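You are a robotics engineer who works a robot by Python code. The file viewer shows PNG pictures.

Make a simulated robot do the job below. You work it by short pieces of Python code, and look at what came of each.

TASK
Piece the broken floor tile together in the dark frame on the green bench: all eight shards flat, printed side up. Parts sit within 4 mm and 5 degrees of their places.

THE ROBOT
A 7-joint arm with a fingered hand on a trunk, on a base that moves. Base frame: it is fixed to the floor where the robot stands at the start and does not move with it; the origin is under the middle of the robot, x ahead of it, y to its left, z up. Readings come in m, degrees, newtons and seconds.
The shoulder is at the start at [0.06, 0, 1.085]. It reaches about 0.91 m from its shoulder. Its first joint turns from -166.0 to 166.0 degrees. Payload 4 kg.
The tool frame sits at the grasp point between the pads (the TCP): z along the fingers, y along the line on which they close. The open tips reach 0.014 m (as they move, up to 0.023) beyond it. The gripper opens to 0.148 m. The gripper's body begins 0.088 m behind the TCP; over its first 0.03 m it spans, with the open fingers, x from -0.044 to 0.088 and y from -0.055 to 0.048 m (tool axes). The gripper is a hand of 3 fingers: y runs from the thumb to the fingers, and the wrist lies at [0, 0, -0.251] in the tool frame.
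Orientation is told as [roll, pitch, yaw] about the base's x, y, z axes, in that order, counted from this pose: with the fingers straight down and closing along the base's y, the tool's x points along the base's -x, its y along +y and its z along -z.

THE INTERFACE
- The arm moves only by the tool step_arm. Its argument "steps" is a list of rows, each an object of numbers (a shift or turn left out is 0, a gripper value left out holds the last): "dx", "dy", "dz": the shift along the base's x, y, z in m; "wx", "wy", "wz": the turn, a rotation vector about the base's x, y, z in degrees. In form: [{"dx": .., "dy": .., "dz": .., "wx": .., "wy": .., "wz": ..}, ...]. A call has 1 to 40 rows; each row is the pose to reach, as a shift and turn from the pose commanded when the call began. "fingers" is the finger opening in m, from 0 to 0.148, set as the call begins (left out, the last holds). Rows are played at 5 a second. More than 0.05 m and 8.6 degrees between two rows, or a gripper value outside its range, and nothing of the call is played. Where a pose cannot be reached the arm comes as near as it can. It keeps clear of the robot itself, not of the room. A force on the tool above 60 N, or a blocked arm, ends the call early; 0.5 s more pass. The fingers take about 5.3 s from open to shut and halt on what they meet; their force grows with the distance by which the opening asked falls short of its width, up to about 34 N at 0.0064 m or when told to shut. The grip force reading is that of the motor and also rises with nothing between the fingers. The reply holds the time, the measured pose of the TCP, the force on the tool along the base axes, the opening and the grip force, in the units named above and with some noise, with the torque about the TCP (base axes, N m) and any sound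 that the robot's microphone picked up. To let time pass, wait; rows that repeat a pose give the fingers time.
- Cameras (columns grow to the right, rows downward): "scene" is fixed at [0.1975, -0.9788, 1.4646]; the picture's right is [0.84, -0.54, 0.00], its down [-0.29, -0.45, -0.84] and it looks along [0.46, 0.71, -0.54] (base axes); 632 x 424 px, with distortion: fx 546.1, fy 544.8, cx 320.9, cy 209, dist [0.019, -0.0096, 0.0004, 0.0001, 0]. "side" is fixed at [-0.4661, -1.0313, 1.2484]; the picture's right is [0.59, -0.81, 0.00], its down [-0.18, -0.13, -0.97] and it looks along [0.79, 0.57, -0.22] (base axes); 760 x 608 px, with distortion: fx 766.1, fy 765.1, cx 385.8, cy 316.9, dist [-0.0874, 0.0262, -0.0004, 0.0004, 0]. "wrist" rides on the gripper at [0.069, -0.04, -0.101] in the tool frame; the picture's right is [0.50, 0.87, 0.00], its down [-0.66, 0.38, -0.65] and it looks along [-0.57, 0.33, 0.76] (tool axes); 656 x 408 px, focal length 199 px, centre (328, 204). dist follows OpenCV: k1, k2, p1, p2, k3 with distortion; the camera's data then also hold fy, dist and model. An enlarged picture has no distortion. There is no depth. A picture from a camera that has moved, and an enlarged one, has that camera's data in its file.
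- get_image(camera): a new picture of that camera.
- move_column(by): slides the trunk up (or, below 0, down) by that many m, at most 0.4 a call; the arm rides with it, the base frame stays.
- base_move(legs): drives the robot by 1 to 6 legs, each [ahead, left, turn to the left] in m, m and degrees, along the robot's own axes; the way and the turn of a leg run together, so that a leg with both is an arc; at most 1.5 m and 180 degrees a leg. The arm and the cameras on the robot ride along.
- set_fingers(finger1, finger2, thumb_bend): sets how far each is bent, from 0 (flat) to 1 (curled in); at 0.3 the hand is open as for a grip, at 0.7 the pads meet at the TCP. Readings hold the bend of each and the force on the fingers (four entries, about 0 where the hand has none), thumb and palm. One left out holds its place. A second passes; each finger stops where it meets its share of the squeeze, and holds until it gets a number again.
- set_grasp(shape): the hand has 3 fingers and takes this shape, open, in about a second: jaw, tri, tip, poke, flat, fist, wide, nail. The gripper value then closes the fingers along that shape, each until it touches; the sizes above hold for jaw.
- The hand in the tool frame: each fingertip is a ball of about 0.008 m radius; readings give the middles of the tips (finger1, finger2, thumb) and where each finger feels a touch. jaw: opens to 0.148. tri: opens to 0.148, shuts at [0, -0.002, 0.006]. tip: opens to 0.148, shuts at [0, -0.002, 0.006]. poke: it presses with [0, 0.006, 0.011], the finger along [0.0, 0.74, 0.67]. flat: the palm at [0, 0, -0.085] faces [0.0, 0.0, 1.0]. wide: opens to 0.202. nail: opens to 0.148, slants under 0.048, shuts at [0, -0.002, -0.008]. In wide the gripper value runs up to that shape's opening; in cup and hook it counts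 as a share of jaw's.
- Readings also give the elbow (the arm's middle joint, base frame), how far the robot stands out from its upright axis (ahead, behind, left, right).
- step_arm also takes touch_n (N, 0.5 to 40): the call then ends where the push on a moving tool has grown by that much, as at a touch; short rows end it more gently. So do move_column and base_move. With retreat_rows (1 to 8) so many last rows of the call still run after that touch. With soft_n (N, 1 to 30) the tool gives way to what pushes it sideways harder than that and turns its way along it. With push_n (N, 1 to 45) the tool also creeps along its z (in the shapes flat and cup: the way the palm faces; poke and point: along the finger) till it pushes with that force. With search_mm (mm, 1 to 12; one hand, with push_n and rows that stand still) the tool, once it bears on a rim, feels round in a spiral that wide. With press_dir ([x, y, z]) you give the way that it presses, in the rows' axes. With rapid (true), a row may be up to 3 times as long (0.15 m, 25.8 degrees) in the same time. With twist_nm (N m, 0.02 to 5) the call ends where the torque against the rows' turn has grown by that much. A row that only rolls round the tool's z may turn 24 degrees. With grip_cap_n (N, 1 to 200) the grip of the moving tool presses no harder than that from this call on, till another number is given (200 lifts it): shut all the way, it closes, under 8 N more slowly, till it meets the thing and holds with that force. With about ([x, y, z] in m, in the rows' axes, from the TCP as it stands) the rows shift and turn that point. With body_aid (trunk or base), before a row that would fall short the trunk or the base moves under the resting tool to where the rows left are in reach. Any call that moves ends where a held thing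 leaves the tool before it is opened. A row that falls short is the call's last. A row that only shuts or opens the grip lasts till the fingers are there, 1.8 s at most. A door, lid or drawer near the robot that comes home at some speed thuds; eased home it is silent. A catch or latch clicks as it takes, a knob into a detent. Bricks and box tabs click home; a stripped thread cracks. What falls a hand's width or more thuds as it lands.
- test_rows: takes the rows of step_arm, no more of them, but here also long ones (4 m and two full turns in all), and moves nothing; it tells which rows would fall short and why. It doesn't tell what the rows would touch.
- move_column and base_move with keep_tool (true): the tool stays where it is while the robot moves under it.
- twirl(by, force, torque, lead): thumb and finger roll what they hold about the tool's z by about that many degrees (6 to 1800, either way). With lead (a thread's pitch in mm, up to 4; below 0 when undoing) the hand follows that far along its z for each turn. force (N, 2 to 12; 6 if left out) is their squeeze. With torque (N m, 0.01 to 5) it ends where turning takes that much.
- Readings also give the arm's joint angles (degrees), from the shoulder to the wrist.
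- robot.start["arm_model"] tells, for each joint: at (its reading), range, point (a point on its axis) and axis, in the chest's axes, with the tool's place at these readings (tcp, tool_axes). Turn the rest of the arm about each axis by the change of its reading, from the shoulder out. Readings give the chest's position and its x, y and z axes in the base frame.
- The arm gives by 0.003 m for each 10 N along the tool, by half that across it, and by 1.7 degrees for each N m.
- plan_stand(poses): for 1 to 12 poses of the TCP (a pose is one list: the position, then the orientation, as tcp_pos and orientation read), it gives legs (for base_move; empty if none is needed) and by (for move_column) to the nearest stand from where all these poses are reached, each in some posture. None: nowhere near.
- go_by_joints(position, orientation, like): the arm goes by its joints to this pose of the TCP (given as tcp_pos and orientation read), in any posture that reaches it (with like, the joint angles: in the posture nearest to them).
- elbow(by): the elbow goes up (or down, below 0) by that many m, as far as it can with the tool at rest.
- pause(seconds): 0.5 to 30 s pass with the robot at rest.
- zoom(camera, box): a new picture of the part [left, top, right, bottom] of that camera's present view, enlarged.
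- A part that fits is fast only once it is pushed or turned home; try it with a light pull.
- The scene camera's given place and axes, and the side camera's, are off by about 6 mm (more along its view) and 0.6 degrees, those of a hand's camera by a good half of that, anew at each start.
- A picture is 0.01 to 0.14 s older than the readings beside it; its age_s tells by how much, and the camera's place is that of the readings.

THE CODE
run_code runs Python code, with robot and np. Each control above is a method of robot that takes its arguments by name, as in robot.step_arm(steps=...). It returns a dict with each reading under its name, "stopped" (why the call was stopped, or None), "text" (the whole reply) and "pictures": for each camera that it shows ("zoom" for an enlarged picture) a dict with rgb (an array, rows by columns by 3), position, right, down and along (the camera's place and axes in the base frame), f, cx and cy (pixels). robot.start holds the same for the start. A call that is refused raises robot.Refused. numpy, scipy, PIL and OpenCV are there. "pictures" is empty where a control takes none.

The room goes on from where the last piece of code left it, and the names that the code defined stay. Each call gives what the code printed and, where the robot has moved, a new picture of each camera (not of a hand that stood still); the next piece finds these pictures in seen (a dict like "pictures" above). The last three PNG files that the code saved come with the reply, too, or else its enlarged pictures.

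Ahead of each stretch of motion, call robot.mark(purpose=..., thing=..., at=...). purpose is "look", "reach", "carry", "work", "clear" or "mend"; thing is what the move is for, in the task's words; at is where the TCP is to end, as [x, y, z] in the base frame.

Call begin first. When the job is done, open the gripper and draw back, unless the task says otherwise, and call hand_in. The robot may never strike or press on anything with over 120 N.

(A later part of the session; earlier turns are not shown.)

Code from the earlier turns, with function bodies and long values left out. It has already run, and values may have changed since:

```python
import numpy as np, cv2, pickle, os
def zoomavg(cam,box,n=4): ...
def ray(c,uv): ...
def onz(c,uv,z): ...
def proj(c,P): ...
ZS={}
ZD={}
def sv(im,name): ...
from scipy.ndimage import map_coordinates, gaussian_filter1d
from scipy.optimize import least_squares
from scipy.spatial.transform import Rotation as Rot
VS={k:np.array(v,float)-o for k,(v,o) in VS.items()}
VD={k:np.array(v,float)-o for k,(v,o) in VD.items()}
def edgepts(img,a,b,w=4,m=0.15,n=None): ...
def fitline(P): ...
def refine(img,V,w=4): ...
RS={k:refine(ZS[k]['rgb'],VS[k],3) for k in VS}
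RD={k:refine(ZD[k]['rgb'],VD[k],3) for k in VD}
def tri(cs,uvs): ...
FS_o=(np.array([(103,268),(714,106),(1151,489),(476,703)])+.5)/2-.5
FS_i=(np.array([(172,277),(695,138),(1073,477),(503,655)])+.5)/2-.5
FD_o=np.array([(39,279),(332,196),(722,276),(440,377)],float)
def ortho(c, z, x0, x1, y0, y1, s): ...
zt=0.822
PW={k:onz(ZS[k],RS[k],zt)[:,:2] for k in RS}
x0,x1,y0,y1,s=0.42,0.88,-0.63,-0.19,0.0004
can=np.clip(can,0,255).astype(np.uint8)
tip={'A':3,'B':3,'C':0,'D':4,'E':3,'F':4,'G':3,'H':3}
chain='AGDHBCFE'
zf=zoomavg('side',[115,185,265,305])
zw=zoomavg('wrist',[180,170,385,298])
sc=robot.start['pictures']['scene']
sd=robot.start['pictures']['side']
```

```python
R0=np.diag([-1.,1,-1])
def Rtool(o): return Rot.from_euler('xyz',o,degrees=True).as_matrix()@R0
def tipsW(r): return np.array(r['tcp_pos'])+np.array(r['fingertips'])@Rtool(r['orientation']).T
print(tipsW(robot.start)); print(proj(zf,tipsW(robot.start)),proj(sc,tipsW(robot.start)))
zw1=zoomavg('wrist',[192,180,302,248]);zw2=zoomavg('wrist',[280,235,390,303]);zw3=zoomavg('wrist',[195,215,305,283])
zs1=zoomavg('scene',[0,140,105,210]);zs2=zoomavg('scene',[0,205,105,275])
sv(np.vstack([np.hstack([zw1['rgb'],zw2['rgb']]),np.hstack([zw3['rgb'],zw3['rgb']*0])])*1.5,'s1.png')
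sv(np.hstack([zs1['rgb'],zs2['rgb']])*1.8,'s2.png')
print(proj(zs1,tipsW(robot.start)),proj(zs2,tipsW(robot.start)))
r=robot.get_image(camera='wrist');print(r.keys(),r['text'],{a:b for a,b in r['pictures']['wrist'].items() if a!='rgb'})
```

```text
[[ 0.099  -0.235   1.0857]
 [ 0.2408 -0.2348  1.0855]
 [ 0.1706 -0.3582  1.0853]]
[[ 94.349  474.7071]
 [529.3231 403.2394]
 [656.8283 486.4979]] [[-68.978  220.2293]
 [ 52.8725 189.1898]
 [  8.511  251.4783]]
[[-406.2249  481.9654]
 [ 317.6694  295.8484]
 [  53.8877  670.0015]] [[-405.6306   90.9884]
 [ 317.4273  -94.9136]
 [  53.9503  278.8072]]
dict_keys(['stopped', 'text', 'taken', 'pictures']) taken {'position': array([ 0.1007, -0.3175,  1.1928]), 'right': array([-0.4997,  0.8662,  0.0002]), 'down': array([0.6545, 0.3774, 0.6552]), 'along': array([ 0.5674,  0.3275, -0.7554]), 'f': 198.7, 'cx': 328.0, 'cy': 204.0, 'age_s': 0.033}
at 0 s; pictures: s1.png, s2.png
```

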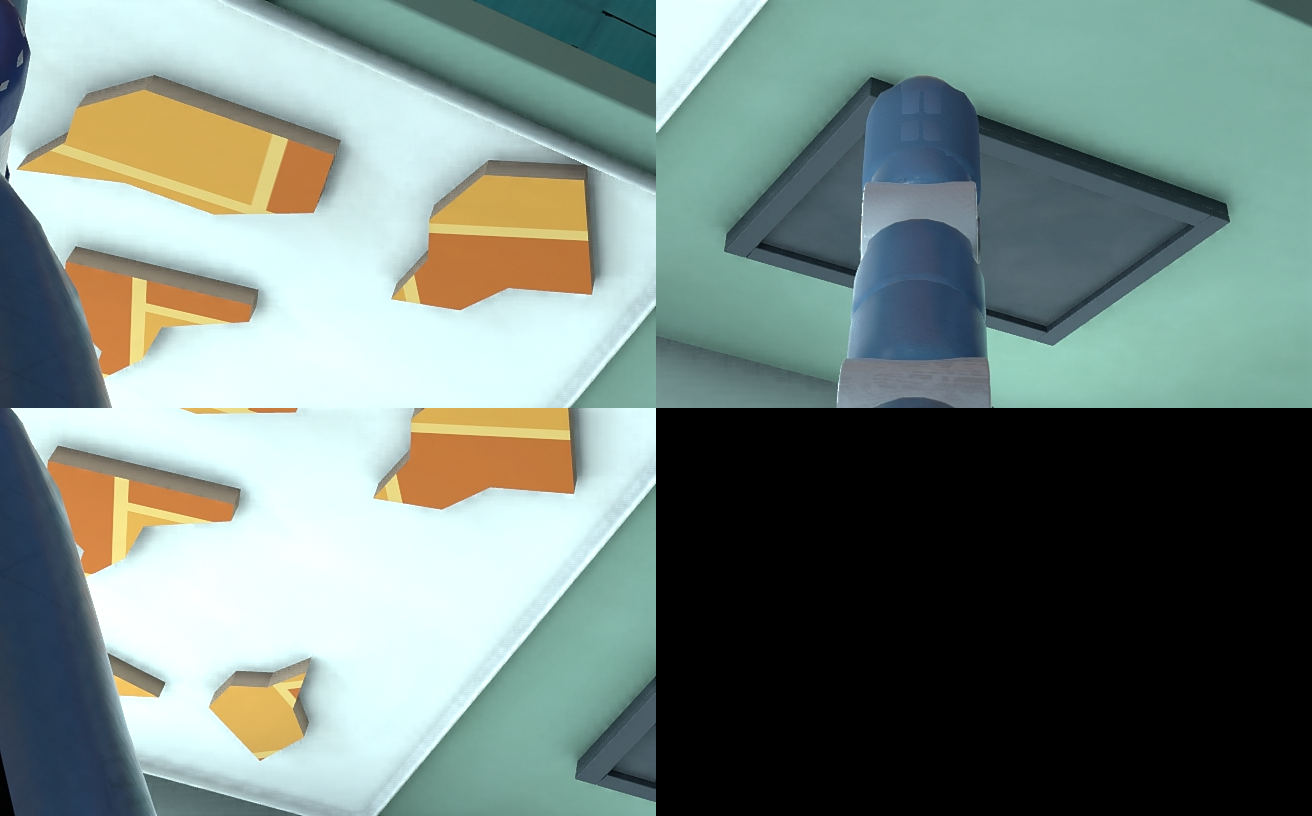

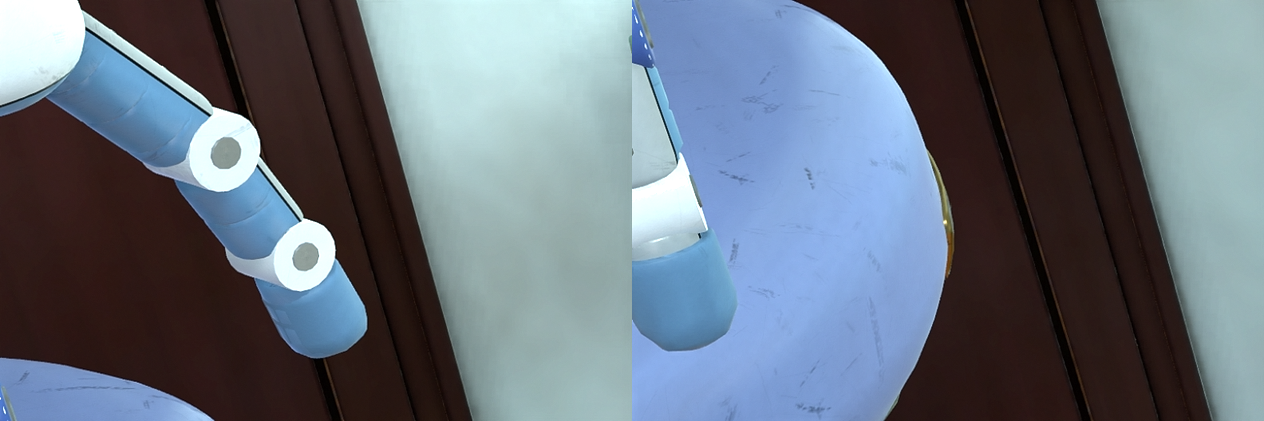

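```python
def corr(c,d):
    # d: 3 shifts (m, camera axes), 3 turns (rad, camera axes)
    M=np.stack([c['right'],c['down'],c['along']],1);U,_,Vt=np.linalg.svd(M);M=U@Vt
    M2=M@Rot.from_rotvec(d[3:]).as_matrix();q=dict(c)
    q['position']=c['position']+M@d[:3];q['right'],q['down'],q['along']=M2.T;return q
def warm(img):
    img=img.astype(np.float32);return img[...,0]-img[...,2]
def wedge(W,a,b,sgn,w=4,m=0.1,step=3,thr=22):
    # points where the printed top ends; sgn*normal points outward
    a=np.array(a,float);b=np.array(b,float);L=np.linalg.norm(b-a)
    if L<8: return np.zeros((0,2))
    t=(b-a)/L;nn=sgn*np.array([-t[1],t[0]])
    ss=np.linspace(m,1-m,max(5,int(L*(1-2*m)/step)));o=np.arange(-w-3,w+3.01,.25)
    Q=(a+(b-a)*ss[:,None])[:,None,:]+o[None,:,None]*nn
    ok=(Q[...,0]>2).all(1)&(Q[...,1]>2).all(1)&(Q[...,0]<W.shape[1]-3).all(1)&(Q[...,1]<W.shape[0]-3).all(1)
    pr=np.mean([map_coordinates(W,[Q[...,1]+t[1]*d,Q[...,0]+t[0]*d],order=1,mode='nearest') for d in(-1,0,1)],0)
    g=-gaussian_filter1d(pr,3.5,axis=1,order=1,mode='nearest');out=[]
    for j in np.where(ok)[0]:
        i=12+np.argmax(g[j,12:-12])
        if i in(12,len(o)-13):continue
        if pr[j,i-10]-pr[j,i+10]<thr or pr[j,i-10]<35: continue
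        d=(g[j,i-1]-g[j,i+1])/(2*(g[j,i-1]-2*g[j,i]+g[j,i+1])-1e-12)
        out.append(Q[j,i]+.25*d*nn)
    return np.array(out).reshape(-1,2)
def seg(P,a=None,b=None,tol=0.8,amax=6):
    if len(P)<5: return None
    best=None;rs=np.random.RandomState(0)
    for _ in range(60):
        i,j=rs.choice(len(P),2,replace=False);t=P[j]-P[i];t=t/(np.linalg.norm(t)+1e-9)
        if a is not None:
            e=(b-a)/np.linalg.norm(b-a)
            if abs(t[0]*e[1]-t[1]*e[0])>np.sin(np.radians(amax)):continue
        inl=np.abs((P-P[i])@[-t[1],t[0]])<tol
        if best is None or inl.sum()>best.sum():best=inl
    if best is None or best.sum()<5:return None
    Q=P[best];c=Q.mean(0);t=np.linalg.svd(Q-c)[2][0];s=((Q-c)@t).std()
    return np.array([c-t*s,c+t*s]),best.sum()
def measure(c,P3,w=4,amax=6):
    W=warm(c['rgb']);V=proj(c,P3);n=len(V);ar=np.sum(V[:,0]*np.roll(V[:,1],-1)-V[:,1]*np.roll(V[:,0],-1));sg=-np.sign(ar);out=[]
    if ((P3-c['position'])@c['along']).min()<0.02: return out
    for i in range(n):
        a,b=V[i],V[(i+1)%n];r=seg(wedge(W,a,b,sg,w),a,b,amax=amax)
        if r is not None and r[1]>=max(5,0.2*np.linalg.norm(b-a)*.8/3): out.append((i,r[0],r[1]))
    return out
def z3(P,z): return np.c_[P,np.full(len(P),z)]
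def lres(c,A,B,pts):
    a,b=proj(c,[A,B]);t=(b-a)/np.linalg.norm(b-a);return (pts-a)@[-t[1],t[0]]
def rot2(a): return np.array([[np.cos(a),-np.sin(a)],[np.sin(a),np.cos(a)]])
def strip(c): return {a:b for a,b in c.items() if a!='rgb'}
# observations: (cam name, shot id, cam, object, edge, pts, weight)
OB=[]
def addpoly(name,shot,c,k,V,w=3):
    W=warm(c['rgb']);n=len(V);sg=-np.sign(np.sum(V[:,0]*np.roll(V[:,1],-1)-V[:,1]*np.roll(V[:,0],-1)));cnt=0
    for i in range(n):
        a,b=V[i],V[(i+1)%n];r=seg(wedge(W,a,b,sg,w),a,b)
        if r is not None: OB.append((name,shot,strip(c),k,i,r[0],min(1,np.sqrt(r[1]/20))));cnt+=1
    return cnt
for k in VS: print(k,addpoly('scene',None,ZS[k],k,RS[k]),addpoly('side',None,ZD[k],k,VD[k]-.5),len(VS[k]))
print(addpoly('wrist',0,zw1,'A',np.array([(591,294),(509,288),(461,310),(391,299),(428,258),(429,218),(485,175),(584,180)],float)-.5))
print(addpoly('wrist',0,zw1,'B',np.array([(313,213),(214,214),(128,183),(17,170),(66,144),(79,108),(144,90),(335,154)],float)-.5))
print(addpoly('wrist',0,zw3,'F',np.array([(260,761),(209,707),(226,685),(270,687),(307,671),(293,706),(304,737)],float)-[.5,408.5]))
def addfr(name,shot,c,obj,V,edges,w=3,rng=None):
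    for i in edges:
        a,b=V[i],V[(i+1)%4];r=seg(edgepts(c['rgb'],a,b,w,0.08,n=50),a,b,tol=.6,amax=3)
        if r is not None and r[1]>12: OB.append((name,shot,strip(c),obj,i,r[0],1.))
        print(name,obj,i,None if r is None else r[1])
addfr('scene',None,ZS['fr'],'fo',FS_o,[0,1,2,3]);addfr('scene',None,ZS['fr'],'fi',FS_i,[0,1,2,3],2)
addfr('side',None,ZD['fr'],'fo',FD_o-.5,[0,1,2,3]);addfr('side',None,ZD['fr'],'fi',np.array([(87,278),(333,205),(676,277),(0,0)],float)-.5,[0,1])
addfr('wrist',0,zw2,'fo',np.array([(1229,221),(1053,345),(724,251),(869,93)],float)-[656.5,.5],[0,1,2,3])
addfr('scene',None,ZS['fr'],'fb',(np.array([(107,306),(0,0),(1151,528),(479,743)])+.5)/2-.5,[2,3])
addfr('side',None,ZD['fr'],'fb',np.array([(40,305),(0,0),(722,301),(440,404)],float)-.5,[2,3])
addfr('scene',None,ZS['fr'],'ff',(np.array([(174,292),(695,153),(1073,492),(0,0)])+.5)/2-.5,[0,1],2)
addfr('side',None,ZD['fr'],'ff',np.array([(87,288),(333,215),(676,287),(0,0)],float)-.5,[0,1])
PT=[('side',strip(zf),tipsW(robot.start),np.array([(99,481),(535,405),(664,487)],float),3.),
    ('scene',strip(zs1),tipsW(robot.start)[1:2],np.array([(322,315)],float),4.),
    ('scene',strip(zs2),tipsW(robot.start)[2:3],np.array([(50,301)],float),4.)]
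KS='ABCDEFGH';SQ=np.array([(-1,1),(1,1),(1,-1),(-1,-1)])*.5
def unpack(x,ns):
    M={'scene':x[0:6],'side':x[6:12],'wrist':x[12:18],'zt':x[18],'fr':x[19:29]};i=29;M['P']={}
    for k in KS:
        n=len(VS[k]);M['P'][k]=x[i:i+2*n].reshape(n,2);i+=2*n
    M['shot']=x[i:i+6*ns].reshape(ns,6);return M
def objs(M):
    O={k:z3(M['P'][k],M['zt']) for k in KS};cx,cy,a,W,H,w,h,zr,zb,zfl=M['fr'];R=rot2(a)
    o=(SQ*[W,H])@R.T+[cx,cy];i=(SQ*[w,h])@R.T+[cx,cy]
    O['fo']=z3(o,zr);O['fb']=z3(o,zb);O['fi']=z3(i,zr);O['ff']=z3(i,zfl);return O
def BAres(x,ns,extra=None):
    M=unpack(x,ns);O=objs(M);r=[];cache={}
    def cam(name,shot,c):
        key=(name,shot)
        if key not in cache:
            q=corr(c,M[name]+(M['shot'][shot] if shot is not None else 0));cache[key]={a:q[a] for a in('position','right','down','along')}
        return {**c,**cache[key]}
    for name,shot,c,k,i,pts,w in OB:
        P=O[k];r.append(lres(cam(name,shot,c),P[i],P[(i+1)%len(P)],pts)*w/.4)
    for name,c,P,uv,s in PT: r.append((proj(cam(name,None,c),P)-uv).ravel()/s)
    for n,(sp,sr) in {'scene':(.005,.4),'side':(.005,.4),'wrist':(.0025,.25)}.items():
        r.append(M[n][:3]/sp);r.append(M[n][3:]/np.radians(sr))
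    r.append((M['shot'][:,:3]/.0002).ravel());r.append((M['shot'][:,3:]/np.radians(.05)).ravel())
    if extra: r.append(extra(M))
    return np.concatenate(r)
x=np.r_[np.zeros(18),.822,[.666,.02,-.03,.185,.245,.1575,.215,.818,.808,.814],np.concatenate([PW[k].ravel() for k in KS]),np.zeros(6)]
so=least_squares(BAres,x,args=(1,),loss='soft_l1',f_scale=2,x_scale=1e-3,max_nfev=25);X=so.x;M=unpack(X,1)
sd_=np.sqrt(np.diag(np.linalg.inv(so.jac.T@so.jac)))
print(so.cost,len(so.fun),np.std(so.fun[:2*len(OB)])*.4)
for n in('scene','side','wrist'):print(n,M[n][:3]*1000,np.degrees(M[n][3:]))
print(M['zt'],M['fr'],sd_[18:33]);print(so.fun[2*len(OB):])
```

```text
A 8 8 8
B 8 8 8
C 7 7 7
D 8 8 8
E 8 6 8
F 7 7 7
G 7 7 7
H 7 7 7
8
8
6
scene fo 0 50
scene fo 1 50
scene fo 2 50
scene fo 3 50
scene fi 0 50
scene fi 1 50
scene fi 2 50
scene fi 3 50
side fo 0 50
side fo 1 50
side fo 2 50
side fo 3 50
side fi 0 50
side fi 1 50
wrist fo 0 50
wrist fo 1 37
wrist fo 2 50
wrist fo 3 39
scene fb 2 50
scene fb 3 50
side fb 2 50
side fb 3 50
scene ff 0 50
scene ff 1 50
side ff 0 50
side ff 1 50
29.45096339325044 366 0.09901360280947033
scene [-1.4391 -3.4552 -1.5596] [ 0.0348  0.0717 -0.0737]
side [-10.8165  -3.9921  17.8142] [-0.2157  0.3062  0.4064]
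wrist [ 3.6579  0.5417 -1.9622] [-0.0091 -0.3059  0.5081]
0.81733224125561 [ 0.671   0.03   -0.0289  0.188   0.2474  0.1591  0.2179  0.816   0.8038  0.8115] [0.0015 0.0028 0.0027 0.0032 0.001  0.0013 0.0008 0.0012 0.0015 0.0015 0.0015 0.0019 0.0017 0.0019 0.0017]
[-2.8685  0.2675 -1.1825 -0.1405  0.6612  1.0349  0.0782 -0.9865  2.5251 -1.2731 -0.2878 -0.691  -0.3119  0.087   0.1792 -0.1842 -2.1633 -0.7984  3.5628
 -0.5392  0.7655  1.0159  1.4632  0.2167 -0.7849 -0.0365 -1.2237  2.0322  0.1014  0.016  -0.0649 -0.0095 -0.207   0.2789]
at 0 s; pictures: none, as the robot has not moved
```

```python
corner={'A':7,'B':7,'D':0,'E':6}
def assemble(M):
    L={}
    for k in KS:
        P=M['P'][k];m=cv2.moments((P*1000).astype(np.float32));c=np.array([m['m10'],m['m01']])/m['m00']/1000;L[k]=(P-c,c)
    # outer edges: (shard, edge index, side) sides: 0:+y 1:+x 2:-y 3:-x
    outer=[('A',6,1),('G',6,1),('D',0,1),('D',7,0),('H',6,0),('B',7,0),('B',6,3),('C',3,3),('F',0,3),('E',7,3),('E',6,2),('A',7,2)]
    nrm=np.array([(0,1),(1,0),(0,-1),(-1,0)],float)
    p0=[]
    for k in KS:
        _,i,sd=[o for o in outer if o[0]==k][0];P=L[k][0];e=P[(i+1)%len(P)]-P[i];n=np.array([-e[1],e[0]])
        a=np.arctan2(nrm[sd][1],nrm[sd][0])-np.arctan2(n[1],n[0]);p0+=[*(-(rot2(a)@P[tip[k]])),a]
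    def polys(p): return {k:L[k][0]@rot2(p[3*j+2]).T+p[3*j:3*j+2] for j,k in enumerate(KS)}
    def res(p):
        Q=polys(p);w,h,g=p[24:];r=[]
        for k,i,sd in outer:
            for v in (Q[k][i],Q[k][(i+1)%len(Q[k])]): r.append(v@nrm[sd]-(h if sd%2==0 else w)/2)
        for j,k in enumerate(chain):
            k2=chain[(j+1)%8];P=Q[k];P2=Q[k2]
            for s in range(3):
                a,b=P[(tip[k]+s)%len(P)],P[(tip[k]+s+1)%len(P)];e=(b-a)/np.linalg.norm(b-a);n=np.array([-e[1],e[0]])
                for v in (P2[(tip[k2]-s)%len(P2)],P2[(tip[k2]-s-1)%len(P2)]): r.append((v-a)@n-g)
        return np.array(r)*1000
    s=least_squares(res,np.r_[p0,.154,.212,.001]);
    return L,{k:s.x[3*j:3*j+3] for j,k in enumerate(KS)},s.x[24:],s.fun,np.sqrt(np.diag(np.linalg.inv(s.jac.T@s.jac)))[24:]*s.fun.std()
L,TP,whg,f_,sg_=assemble(M);print(whg,sg_,f_.std(),abs(f_).max())
wrap=lambda a:(a+180)%360-180
for k in KS: print(k,L[k][1],TP[k][:2],wrap(np.degrees(TP[k][2]+M['fr'][2])))
def place(k,p): return L[k][0]@rot2(p[2]).T+p[:2]
can=np.full((1000,800,3),255,np.uint8);tp=lambda P:np.c_[400+np.atleast_2d(P)[:,0]*4000,500-np.atleast_2d(P)[:,1]*4000]
cv2.polylines(can,[tp(SQ*M['fr'][5:7]).astype(np.int32)],True,(0,0,0),1)
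TEX={}
def drawshard(can,k,p,tp=tp):
    c=corr(ZS[k],M['scene']);src=proj(c,z3(M['P'][k],M['zt']));dst=tp(place(k,p));H,_=cv2.findHomography(src,dst)
    w=cv2.warpPerspective(np.clip(ZS[k]['rgb']*1.4,0,255).astype(np.uint8),H,can.shape[1::-1]);m=np.zeros(can.shape[:2],np.uint8);cv2.fillPoly(m,[dst.round().astype(np.int32)],1);can[m>0]=w[m>0]
for k in KS:
    drawshard(can,k,TP[k]);cv2.putText(can,k,tuple(tp(TP[k][:2])[0].astype(int)),0,.8,(0,0,200),2)
sv(can,'s1.png')
```

```text
[0.1563 0.2152 0.0007] [0.0001 0.0001 0.    ] 0.04198858444666436 0.123306608296432
A [ 0.505  -0.2456] [ 0.0341 -0.0691] 153.16600434168333
B [ 0.5192 -0.3797] [-0.0474  0.0544] -3.2268508968618903
C [ 0.5021 -0.5018] [-0.0532 -0.0047] -108.22162563355937
D [ 0.6103 -0.517 ] [0.0461 0.0509] -3.709241295303997
E [ 0.6364 -0.384 ] [-0.0269 -0.0795] 80.73675619516729
F [ 0.7826 -0.2818] [-0.0531 -0.0494] -132.60826282047816
G [ 0.7989 -0.3916] [ 0.0492 -0.0177] -158.27506282665016
H [ 0.7769 -0.5134] [-0.0003  0.0658] -78.20075333900198
at 0 s; pictures: s1.png
```

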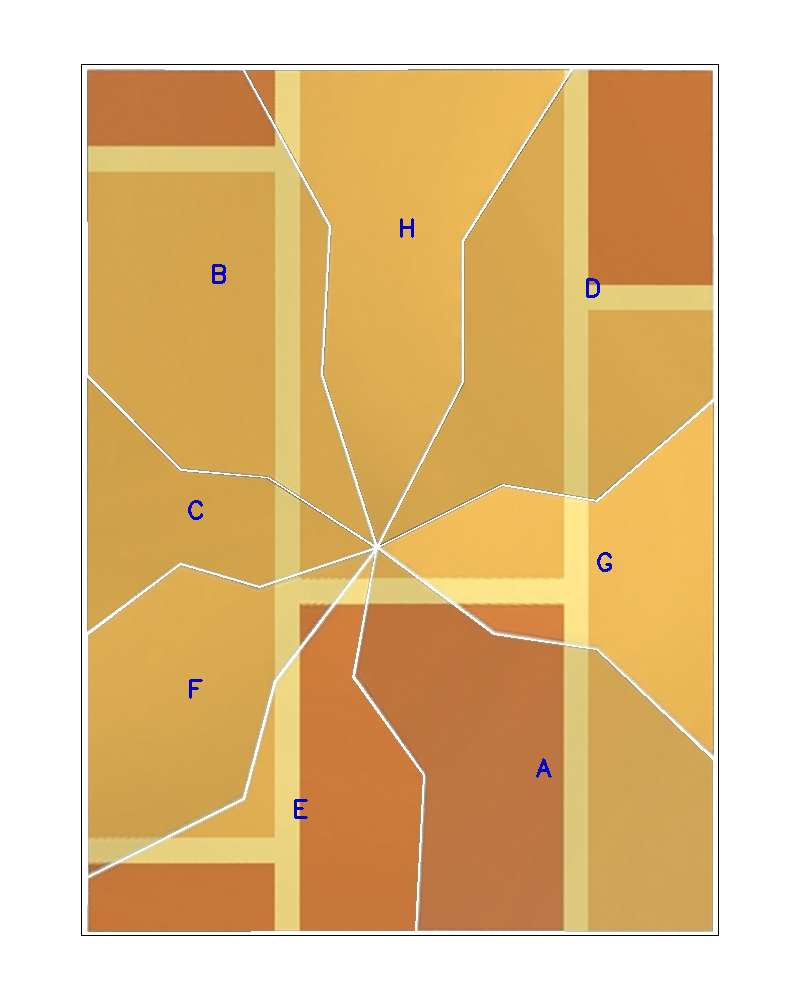

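```python
def nearest(P,q):
    A=P;B=np.roll(P,-1,0);E=B-A;Ls=np.linalg.norm(E,axis=1);t=np.clip(((q-A)*E).sum(1)/Ls**2,0,1);C=A+E*t[:,None];d=np.linalg.norm(q-C,axis=1);i=np.argmin(d)
    return d[i],i,C[i],min(t[i],1-t[i])*Ls[i],np.sort(d)[1]
RB=0.008
def hit(P,c,u):
    # first radius at which a ball coming in along -u touches P
    A=P-c;B=np.roll(A,-1,0);E=B-A;Ls=np.linalg.norm(E,axis=1);e=E/Ls[:,None];n=np.c_[-e[:,1],e[:,0]]
    nu=n@u;r=((A*n).sum(1)+RB)/np.where(nu>1e-6,nu,np.nan);s=((r[:,None]*u-A)*e).sum(1);r=np.where((s>=0)&(s<=Ls),r,-1)
    a=A@u;p=A@[-u[1],u[0]];r2=np.where(abs(p)<RB,a+np.sqrt(np.maximum(RB**2-p**2,0)),-1)
    return max(np.nanmax(r),r2.max())
def dirs(yaw):
    # finger1, finger2, thumb in the base's plane for a tool yaw in degrees
    a=np.radians(yaw+np.array([150,30,-90]));return np.c_[np.cos(a),np.sin(a)]
def ginfo(P,c,yaw):
    U=dirs(yaw);rs=np.array([hit(P,c,u) for u in U]);o=[]
    for r,u in zip(rs,U):
        q=c+r*u;d,i,C,m,d2=nearest(P,q);n=(q-C)/d;o.append((i,np.degrees(np.arctan2(u[0]*n[1]-u[1]*n[0],u@n)),m*1000,*C))
    o=np.array(o);bary=np.linalg.solve(np.r_[o[:,3:].T,[[1,1,1]]],[0,0,1]);return rs,o,bary
GC={}
for k in KS:
    P=L[k][0];GC[k]=[]
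    for yaw in np.arange(0,120,2.):
        found=[]
        for c0 in [(0,0),(.012,0),(-.012,0),(0,.012),(0,-.012)]:
            U=dirs(yaw);s=least_squares(lambda c:np.diff([hit(P,c,u) for u in U])*1000,c0,x_scale=.001,max_nfev=30)
            if s.cost<1e-3 and not any(np.linalg.norm(s.x-f)<.001 for f in found):
                found.append(s.x);rs,o,b=ginfo(P,s.x,yaw)
                if rs[0]>0: GC[k].append((abs(o[:,1]).max(),yaw,s.x,rs[0],o,b))
    GC[k].sort(key=lambda g:g[0]);print(k)
    seen_={}
    for g in GC[k]:
        key=tuple(sorted(g[4][:,0]))
        if g[4][:,2].min()>2 and g[0]<42 and seen_.get(key,0)<3:
            seen_[key]=seen_.get(key,0)+1;print('  ',g[1],(g[2]*1000).round(1),round(g[3]*1000,1),g[4][:,0],g[4][:,1].round(0),g[4][:,2].round(0),g[5].round(2))
```

```text
A
   108.0 [-8.7  4.1] 42.5 [5. 7. 0.] [ -6. -23.   4.] [16. 21.  3.] [0.36 0.16 0.47]
   82.0 [11.4  2.1] 49.6 [5. 7. 2.] [20.  3. 23.] [18. 16.  4.] [0.46 0.36 0.17]
   110.0 [-9.2  4.3] 42.8 [5. 7. 0.] [ -8. -25.   2.] [15. 20.  5.] [0.37 0.15 0.47]
   80.0 [11.7  1.8] 50.1 [5. 7. 2.] [22.  5. 25.] [19. 14.  6.] [0.47 0.36 0.17]
   112.0 [-9.6  4.5] 43.1 [5. 7. 0.] [-10. -27.   0.] [14. 18.  7.] [0.38 0.14 0.47]
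   78.0 [12.   1.5] 50.7 [5. 7. 2.] [24.  7. 27.] [20. 12.  8.] [0.47 0.36 0.17]
B
   60.0 [-1.  17.8] 43.4 [6. 7. 1.] [-28.   1.  29.] [20.  7. 19.] [0.45 0.07 0.48]
   62.0 [-1.7 17.7] 43.4 [6. 7. 1.] [-30.  -1.  27.] [19.  9. 17.] [0.45 0.07 0.49]
   58.0 [-0.3 17.8] 43.4 [6. 7. 1.] [-26.   3.  31.] [21.  5. 17.] [0.45 0.07 0.48]
   0.0 [ -1. -11.] 43.9 [6. 1. 4.] [ 32. -31.  -4.] [35.  4.  6.] [0.39 0.42 0.19]
   2.0 [ -0.2 -11.2] 43.9 [6. 1. 4.] [ 30. -33.  -6.] [33.  3.  8.] [0.4  0.41 0.19]
   118.0 [ -1.8 -10.9] 43.9 [4. 6. 1.] [ -2.  34. -29.] [ 3. 36.  5.] [0.19 0.38 0.43]
C
   12.0 [  2.1 -10. ] 22.8 [5. 2. 3.] [29. 11.  5.] [ 4.  4. 31.] [ 0.57  0.49 -0.06]
   10.0 [ 1.8 -9.9] 23.0 [5. 2. 3.] [31. 13.  7.] [ 5.  5. 31.] [ 0.57  0.47 -0.04]
   8.0 [ 1.6 -9.8] 23.3 [5. 2. 3.] [33. 15.  9.] [ 6.  5. 30.] [ 0.57  0.46 -0.02]
D
   106.0 [ -3.4 -12.1] 45.2 [2. 6. 0.] [  6.  14. -14.] [ 6.  3. 24.] [0.14 0.42 0.44]
   104.0 [ -3.8 -12.2] 45.3 [2. 6. 0.] [  8.  16. -12.] [ 4.  4. 23.] [0.13 0.43 0.44]
   62.0 [ 0.3 19.7] 45.1 [5. 7. 0.] [-30.  -0.  30.] [17.  4. 22.] [0.49 0.05 0.46]
   60.0 [ 1.1 19.7] 45.1 [5. 7. 0.] [-28.   2.  32.] [15.  6. 21.] [0.49 0.05 0.46]
   0.0 [  0.7 -12.9] 45.1 [5. 0. 2.] [ 32. -28.  -8.] [ 3. 34.  3.] [0.43 0.41 0.16]
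   58.0 [ 1.9 19.8] 45.2 [5. 7. 0.] [-26.   4.  34.] [14.  9. 20.] [0.5  0.05 0.46]
   10.0 [ 4.5 -9.5] 45.5 [5. 0. 1.] [ 22. -38.  33.] [ 6. 38.  3.] [0.43 0.37 0.2 ]
   12.0 [ 5.2 -7.3] 45.8 [5. 0. 1.] [ 20. -40.  31.] [ 6. 35.  6.] [0.42 0.34 0.23]
   14.0 [ 6.  -5.2] 46.1 [5. 0. 1.] [ 18. -42.  29.] [ 5. 31.  9.] [0.42 0.31 0.26]
E
   26.0 [-2.2 -8.9] 33.5 [6. 1. 5.] [ 12.  27. -21.] [29. 13.  3.] [0.35 0.53 0.12]
   24.0 [-2.4 -8.4] 33.6 [6. 1. 5.] [ 14.  29. -19.] [30. 13.  4.] [0.35 0.51 0.13]
   22.0 [-2.6 -7.9] 33.7 [6. 1. 5.] [ 16.  31. -17.] [32. 14.  6.] [0.35 0.5  0.15]
   46.0 [ -1.4 -11.2] 33.5 [6. 0. 4.] [ -8. -42.  -3.] [15.  5.  3.] [0.16 0.6  0.24]
F
   62.0 [-3.9 -5.4] 33.7 [2. 5. 0.] [ -8.  24. -21.] [ 3. 13. 21.] [0.23 0.45 0.32]
   60.0 [-4.  -4.9] 33.7 [2. 5. 0.] [ -6.  26. -19.] [ 5. 12. 20.] [0.24 0.44 0.32]
   58.0 [-4.1 -4.4] 33.8 [2. 5. 0.] [ -4.  28. -17.] [ 7. 10. 20.] [0.25 0.43 0.33]
   78.0 [ 1.4 -6.3] 34.2 [1. 5. 0.] [ 30.   8. -37.] [ 4. 13. 27.] [0.28 0.45 0.27]
   80.0 [ 2.8 -5.9] 34.4 [1. 5. 0.] [ 28.   6. -39.] [ 6. 13. 24.] [0.3  0.45 0.25]
   82.0 [ 4.2 -5.5] 34.5 [1. 5. 0.] [ 26.   4. -41.] [ 9. 13. 22.] [0.32 0.46 0.22]
G
   118.0 [-5.8  4.7] 30.1 [4. 6. 1.] [-31.   9.  30.] [ 5. 40. 11.] [0.43 0.21 0.36]
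   116.0 [-5.7  5.3] 30.1 [4. 6. 1.] [-29.  11.  32.] [ 4. 38. 11.] [0.44 0.2  0.36]
   0.0 [-5.9  4.2] 30.1 [6. 1. 4.] [  7.  28. -33.] [41. 10.  6.] [0.21 0.37 0.42]
   114.0 [-5.5  5.5] 30.5 [5. 6. 1.] [23. 13. 34.] [ 4. 37. 12.] [0.44 0.13 0.43]
   112.0 [-5.2  5.6] 31.0 [5. 6. 1.] [25. 15. 36.] [ 5. 35. 12.] [0.43 0.14 0.43]
   110.0 [-5.   5.6] 31.5 [5. 6. 1.] [27. 17. 38.] [ 6. 34. 11.] [0.42 0.15 0.43]
   34.0 [-5.5 -5. ] 38.2 [6. 0. 3.] [-27. -40. -31.] [18.  9.  2.] [0.2  0.46 0.34]
H
   16.0 [-18.   5.] 31.1 [6. 0. 5.] [ 1. -2. -1.] [39. 10.  5.] [-0.21  0.59  0.62]
   14.0 [-18.   5.] 31.1 [6. 0. 5.] [3. 0. 1.] [40.  8.  6.] [-0.21  0.61  0.6 ]
   18.0 [-18.   5.] 31.1 [6. 0. 5.] [-1. -4. -3.] [38. 11.  4.] [-0.2   0.56  0.64]
   22.0 [-17.8   4.8] 31.5 [6. 0. 4.] [ -5.  -8. -38.] [36. 13.  3.] [-0.11  0.47  0.63]
   24.0 [-17.7   4.3] 31.9 [6. 0. 4.] [ -7. -10. -40.] [34. 13.  5.] [-0.09  0.46  0.63]
at 0 s; pictures: none, as the robot has not moved
```

```python
scC=corr(sc,M['scene']);sdC=corr(sd,M['side'])
print(onz(scC,[(106,146),(268,112),(268,423)],0.804),onz(sdC,[(637,519),(738,405),(236,311),(72,351)],0.804))
def t2w(p): 
    fr=M['fr'];return np.r_[rot2(fr[2])@p[:2]+fr[:2],p[2]+fr[2]]
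ps=[[.793,-.387,.82,0,0,-60],[.759,-.508,.82,0,0,-60],[.779,-.287,.82,0,0,-60],[.496,-.24,.82,0,0,-60],[.504,-.51,.82,0,0,-60],[.715,.068,.825,0,0,-60],[.674,.114,.825,0,0,-60],[.759,-.508,.87,0,0,-60],[.715,.068,.87,0,0,-60],[.674,.114,.87,0,0,-60]]
r=robot.plan_stand(poses=ps);print(r['text'])
for sx,sy in [(.18,-.22),(.18,-.24),(.18,-.26),(.17,-.24)]:
    print(sx,sy,np.array([np.hypot(p[0]-sx,p[1]-sy) for p in ps]).round(3))
a=robot.zoom(camera='wrist',box=[150,0,560,255]);b=robot.zoom(camera='scene',box=[0,200,330,424])
```

```text
[[ 0.4435  0.4988  0.804 ]
 [ 0.9376  0.4754  0.804 ]
 [ 0.3998 -0.5286  0.804 ]] [[ 0.392  -0.773   0.804 ]
 [ 0.8929 -0.7893  0.804 ]
 [ 0.9318  0.4783  0.804 ]
 [ 0.4415  0.4831  0.804 ]]
legs: [[0.15, -0.225, 0.0]]
by: 0.0
0.18 -0.22 [0.635 0.647 0.603 0.317 0.435 0.608 0.596 0.647 0.608 0.596]
0.18 -0.24 [0.63  0.638 0.601 0.316 0.422 0.617 0.608 0.638 0.617 0.608]
0.18 -0.26 [0.626 0.63  0.6   0.317 0.409 0.628 0.62  0.63  0.628 0.62 ]
0.17 -0.24 [0.64  0.647 0.611 0.326 0.429 0.626 0.616 0.647 0.626 0.616]
at 0 s; pictures: scene, wrist, side, 107_zoom.png, 108_zoom.png
```

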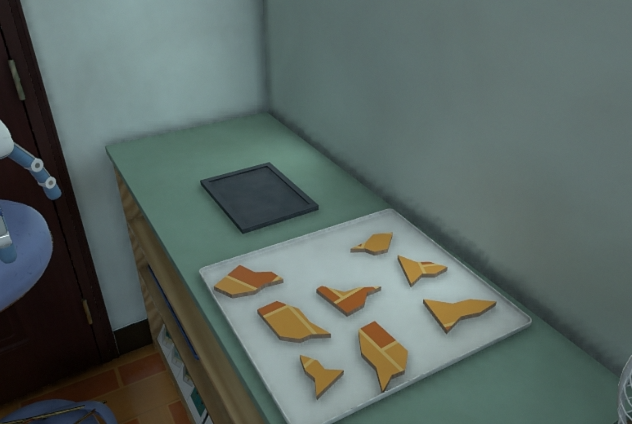

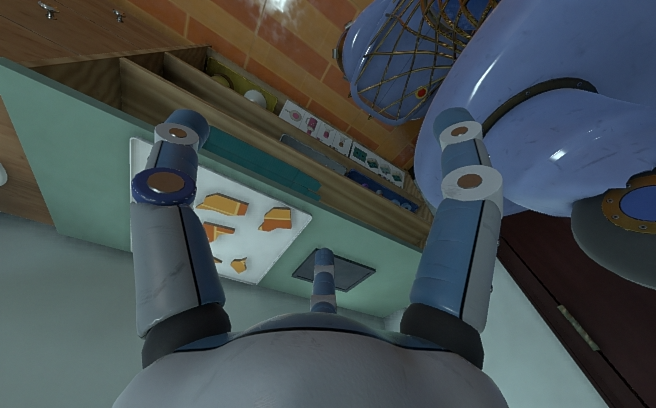

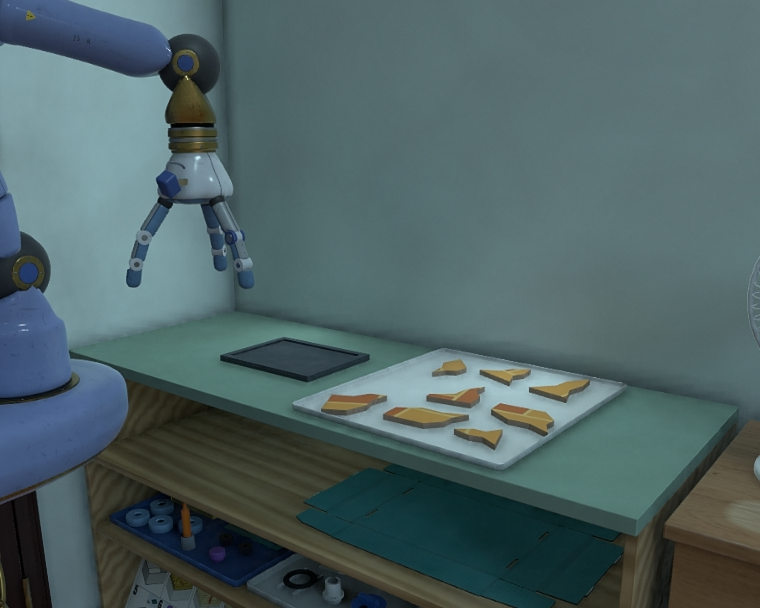

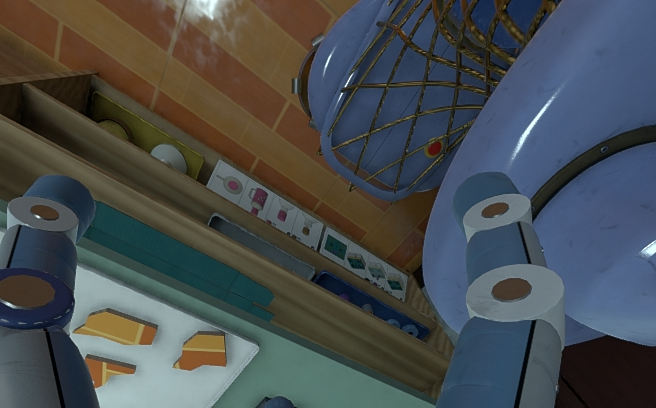

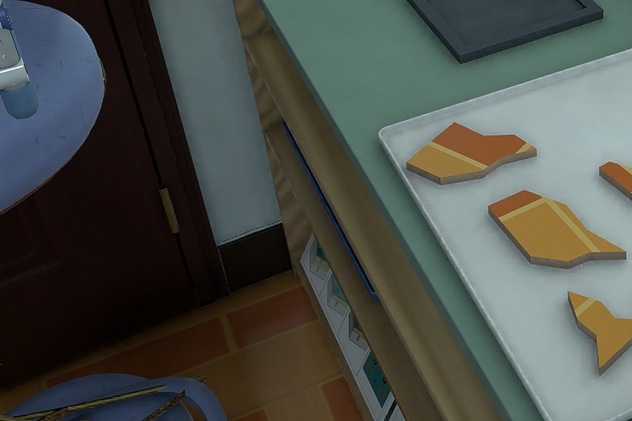

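```python
robot.mark(purpose='reach',thing='shards on the tray',at=[0.29,-0.521,1.09])
r=robot.base_move(legs=[[0.118,-0.245,0]]);print(r['text']);last=r
```

```text
t: 2.1
tcp_pos: [0.2856, -0.5262, 1.092]
orientation: [-0.1, 0.0, -0.3]
contact_force: [-0.1, 0.1, 0.0]
wrist_torque: [0.08, -0.02, -0.01]
finger_gap: 0.148
gripper_force: 0.1
shape: jaw
bend: [0.3, 0.3, 0.3]
finger forces: [0.1, 0.1, 0.1, 0.1, 0.0, 0.0]
fingertips: [[0.0711, 0.041, 0.0057], [-0.0707, 0.041, 0.0061], [-0.0002, -0.0823, 0.0062]]
joint angles: [-2.2, -20.6, -56.7, 120.0, -18.0, 72.6, -137.2]
elbow: [0.0791, -0.2844, 1.4047]
trunk travel left (down, up): [-0.52, 0.07]
robot x, y, heading: [0.1149, -0.2504, 0.1]
stands out: [0.261, 0.335, 0.317, 0.367]
chest position: [0.1169, -0.2506, 1.0849]
chest axes: [[1.0, -0.0033, 0.0], [0.0033, 1.0, 0.0003], [0.0, -0.0003, 1.0]]
at 2 s; pictures: scene, wrist, side
```

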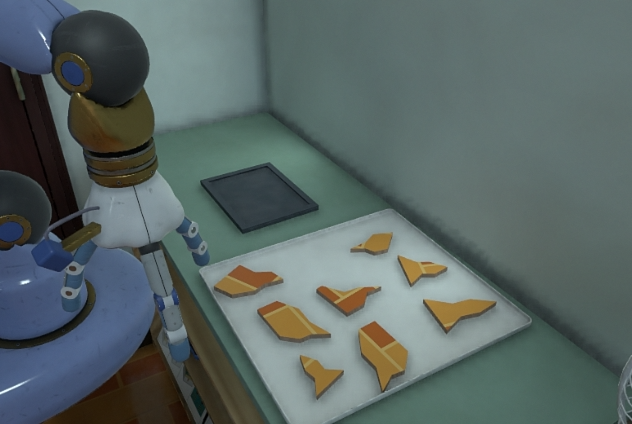

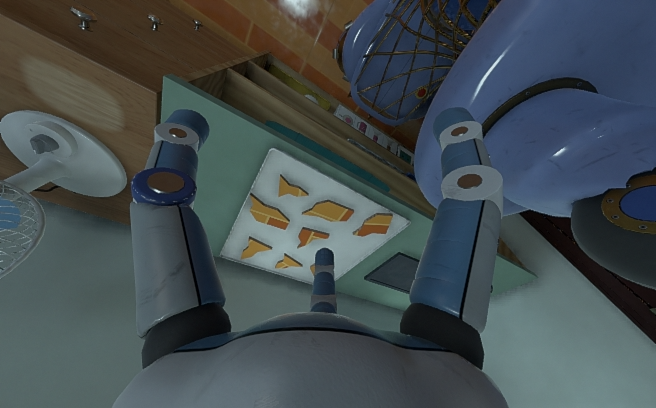

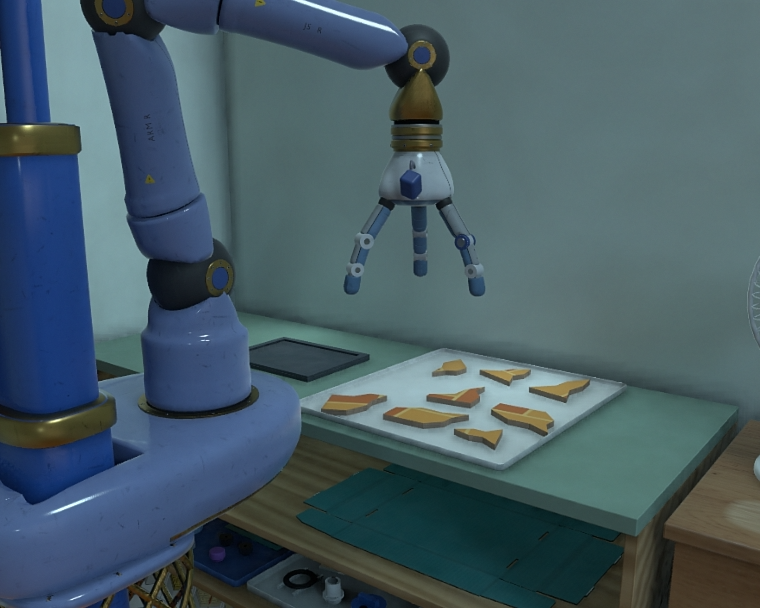

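```python
def curcam(name): return robot.get_image(camera=name)['pictures'][name]
SZ={'scene':(632,424),'side':(760,608),'wrist':(656,408)}
def zoomon(name,P3,c0=None,n=2,pad=1.15):
    c0=c0 or curcam(name);uv=proj(corr(c0,M[name]),P3);W,H=SZ[name];uv=np.clip(uv,0,[W,H]);lo,hi=uv.min(0),uv.max(0);c=(lo+hi)/2
    w=min(W,max(W/6,(hi[0]-lo[0])*pad+8,((hi[1]-lo[1])*pad+8)*W/H));h=w*H/W;c=np.clip(c,[w/2,h/2],[W-w/2,H-h/2])
    return zoomavg(name,[int(round(v)) for v in (c[0]-w/2,c[1]-h/2,c[0]+w/2,c[1]+h/2)],n)
SHOTS=[robot.start]
def BAres(x,ns,extra=None):
    M=unpack(x,ns);O=objs(M);r=[];cache={}
    def cam(name,shot,c):
        key=(name,shot)
        if key not in cache:
            q=corr(c,M[name])
            if shot is not None: q=shotcorr(q,M['shot'][shot],SHOTS[shot]['tcp_pos'])
            cache[key]={a:q[a] for a in('position','right','down','along')}
        return {**c,**cache[key]}
    for name,shot,c,k,i,pts,w in OB:
        P=O[k];r.append(lres(cam(name,shot,c),P[i],P[(i+1)%len(P)],pts)*w/.25)
    for name,c,P,uv,s in PT: r.append((proj(cam(name,None,c),P)-uv).ravel()/s)
    for n,(sp,sr) in {'scene':([.005,.005,.012],.4),'side':([.005,.005,.012],.4),'wrist':([.003,.003,.005],.25)}.items():
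        r.append(M[n][:3]/sp);r.append(M[n][3:]/np.radians(sr))
    r.append((M['shot'][:,:3]/.0003).ravel());r.append((M['shot'][:,3:]/np.radians(.13)).ravel())
    if extra: r.append(extra(M))
    return np.concatenate(r)
def shotcorr(c,d,p):
    R=Rot.from_rotvec(d[3:]).as_matrix();q=dict(c);p=np.array(p);q['position']=p+d[:3]+R@(c['position']-p)
    for a in('right','down','along'):q[a]=R@c[a]
    return q
def runBA(extra=None,nf=12):
    global X,M,so
    ns=len(SHOTS);n=29+120+6*ns;X=np.r_[X,np.zeros(n-len(X))]
    so=least_squares(BAres,X,args=(ns,extra),loss='soft_l1',f_scale=2,x_scale=1e-3,max_nfev=nf);X=so.x;M=unpack(X,ns)
    sd_=np.sqrt(np.diag(np.linalg.inv(so.jac.T@so.jac)))
    print('cost',so.cost,len(so.fun),np.std(so.fun[:2*len(OB)])*.25)
    for n in('scene','side','wrist'):print(n,(M[n][:3]*1000).round(2),np.degrees(M[n][3:]).round(3))
    print('zt',M['zt'],'fr',M['fr'],'sd',sd_[12:22]);print('shots',(M['shot'][:,:3]*1000).round(2),np.degrees(M['shot'][:,3:]).round(2))
def addshot(r,keys,w=6):
    SHOTS.append(r);sid=len(SHOTS)-1;c0=curcam('wrist');O=objs(M);out={}
    for k in keys:
        c=zoomon('wrist',O[k],c0);ms=measure(corr(c,M['wrist']),O[k],w);out[k]=c
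        for i,pts,n in ms: OB.append(('wrist',sid,strip(c),k,i,pts,min(1,np.sqrt(n/20))))
        print(k,len(ms),end='; ')
    return out
print(strip(curcam('wrist')),strip(seen['wrist']))
w1=addshot(last,KS,8)
zt1=zoomon('scene',tipsW(last),pad=1.4);zt2=zoomon('side',tipsW(last),pad=1.25)
def over(c,name,polys=(),pts=(),gain=1.5,s=1):
    im=np.clip(c['rgb']*gain,0,255).astype(np.uint8);im=cv2.resize(im,None,fx=s,fy=s,interpolation=cv2.INTER_CUBIC);cc=corr(c,M[name]) if name else c
    for P in polys: cv2.polylines(im,[(((proj(cc,P)+.5)*s-.5)*16).round().astype(np.int32)],True,(255,0,0),1,cv2.LINE_AA,4)
    for p in pts:
        u=(proj(cc,p)[0]+.5)*s-.5;rr=RB*cc['f']/((p-cc['position'])@cc['along'])*s;cv2.circle(im,tuple((u*16).round().astype(int)),int(rr*16),(255,0,0),1,cv2.LINE_AA,4)
    return im
runBA()
sv(over(zt1,'scene',pts=tipsW(last),s=2),'s1.png');sv(over(zt2,'side',pts=tipsW(last),s=2),'s2.png')
```

```text
{'position': array([ 0.2158, -0.5659,  1.1928]), 'right': array([-0.4963,  0.8681,  0.0007]), 'down': array([0.6564, 0.3747, 0.6547]), 'along': array([ 0.5681,  0.3254, -0.7559]), 'f': 198.7, 'cx': 328.0, 'cy': 204.0, 'age_s': 0.022} {'position': array([ 0.2158, -0.5659,  1.1928]), 'right': array([-0.4963,  0.8681,  0.0007]), 'down': array([0.6564, 0.3747, 0.6547]), 'along': array([ 0.5681,  0.3254, -0.7559]), 'f': 198.7, 'cx': 328.0, 'cy': 204.0, 'age_s': 0.022}
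A 8; B 8; C 7; D 8; E 7; F 2; G 7; H 7; cost 57.88819202574386 480 0.09455915723663268
scene [-1.29 -3.16 -2.01] [ 0.054  0.062 -0.081]
side [-10.35  -3.83  17.19] [-0.209  0.284  0.409]
wrist [ 4.88  0.11 -2.56] [-0.017 -0.284  0.501]
zt 0.8172235548553395 fr [ 0.671   0.0304 -0.0288  0.1881  0.2476  0.1592  0.2181  0.8159  0.8037  0.8114] sd [0.0009 0.0008 0.0011 0.0016 0.0022 0.0024 0.0009 0.0017 0.002  0.0025]
shots [[ 0.75 -0.6   0.13]
 [-1.16  0.75 -0.11]] [[-0.02  0.   -0.04]
 [ 0.03 -0.01  0.03]]
at 2 s; pictures: s1.png, s2.png
```

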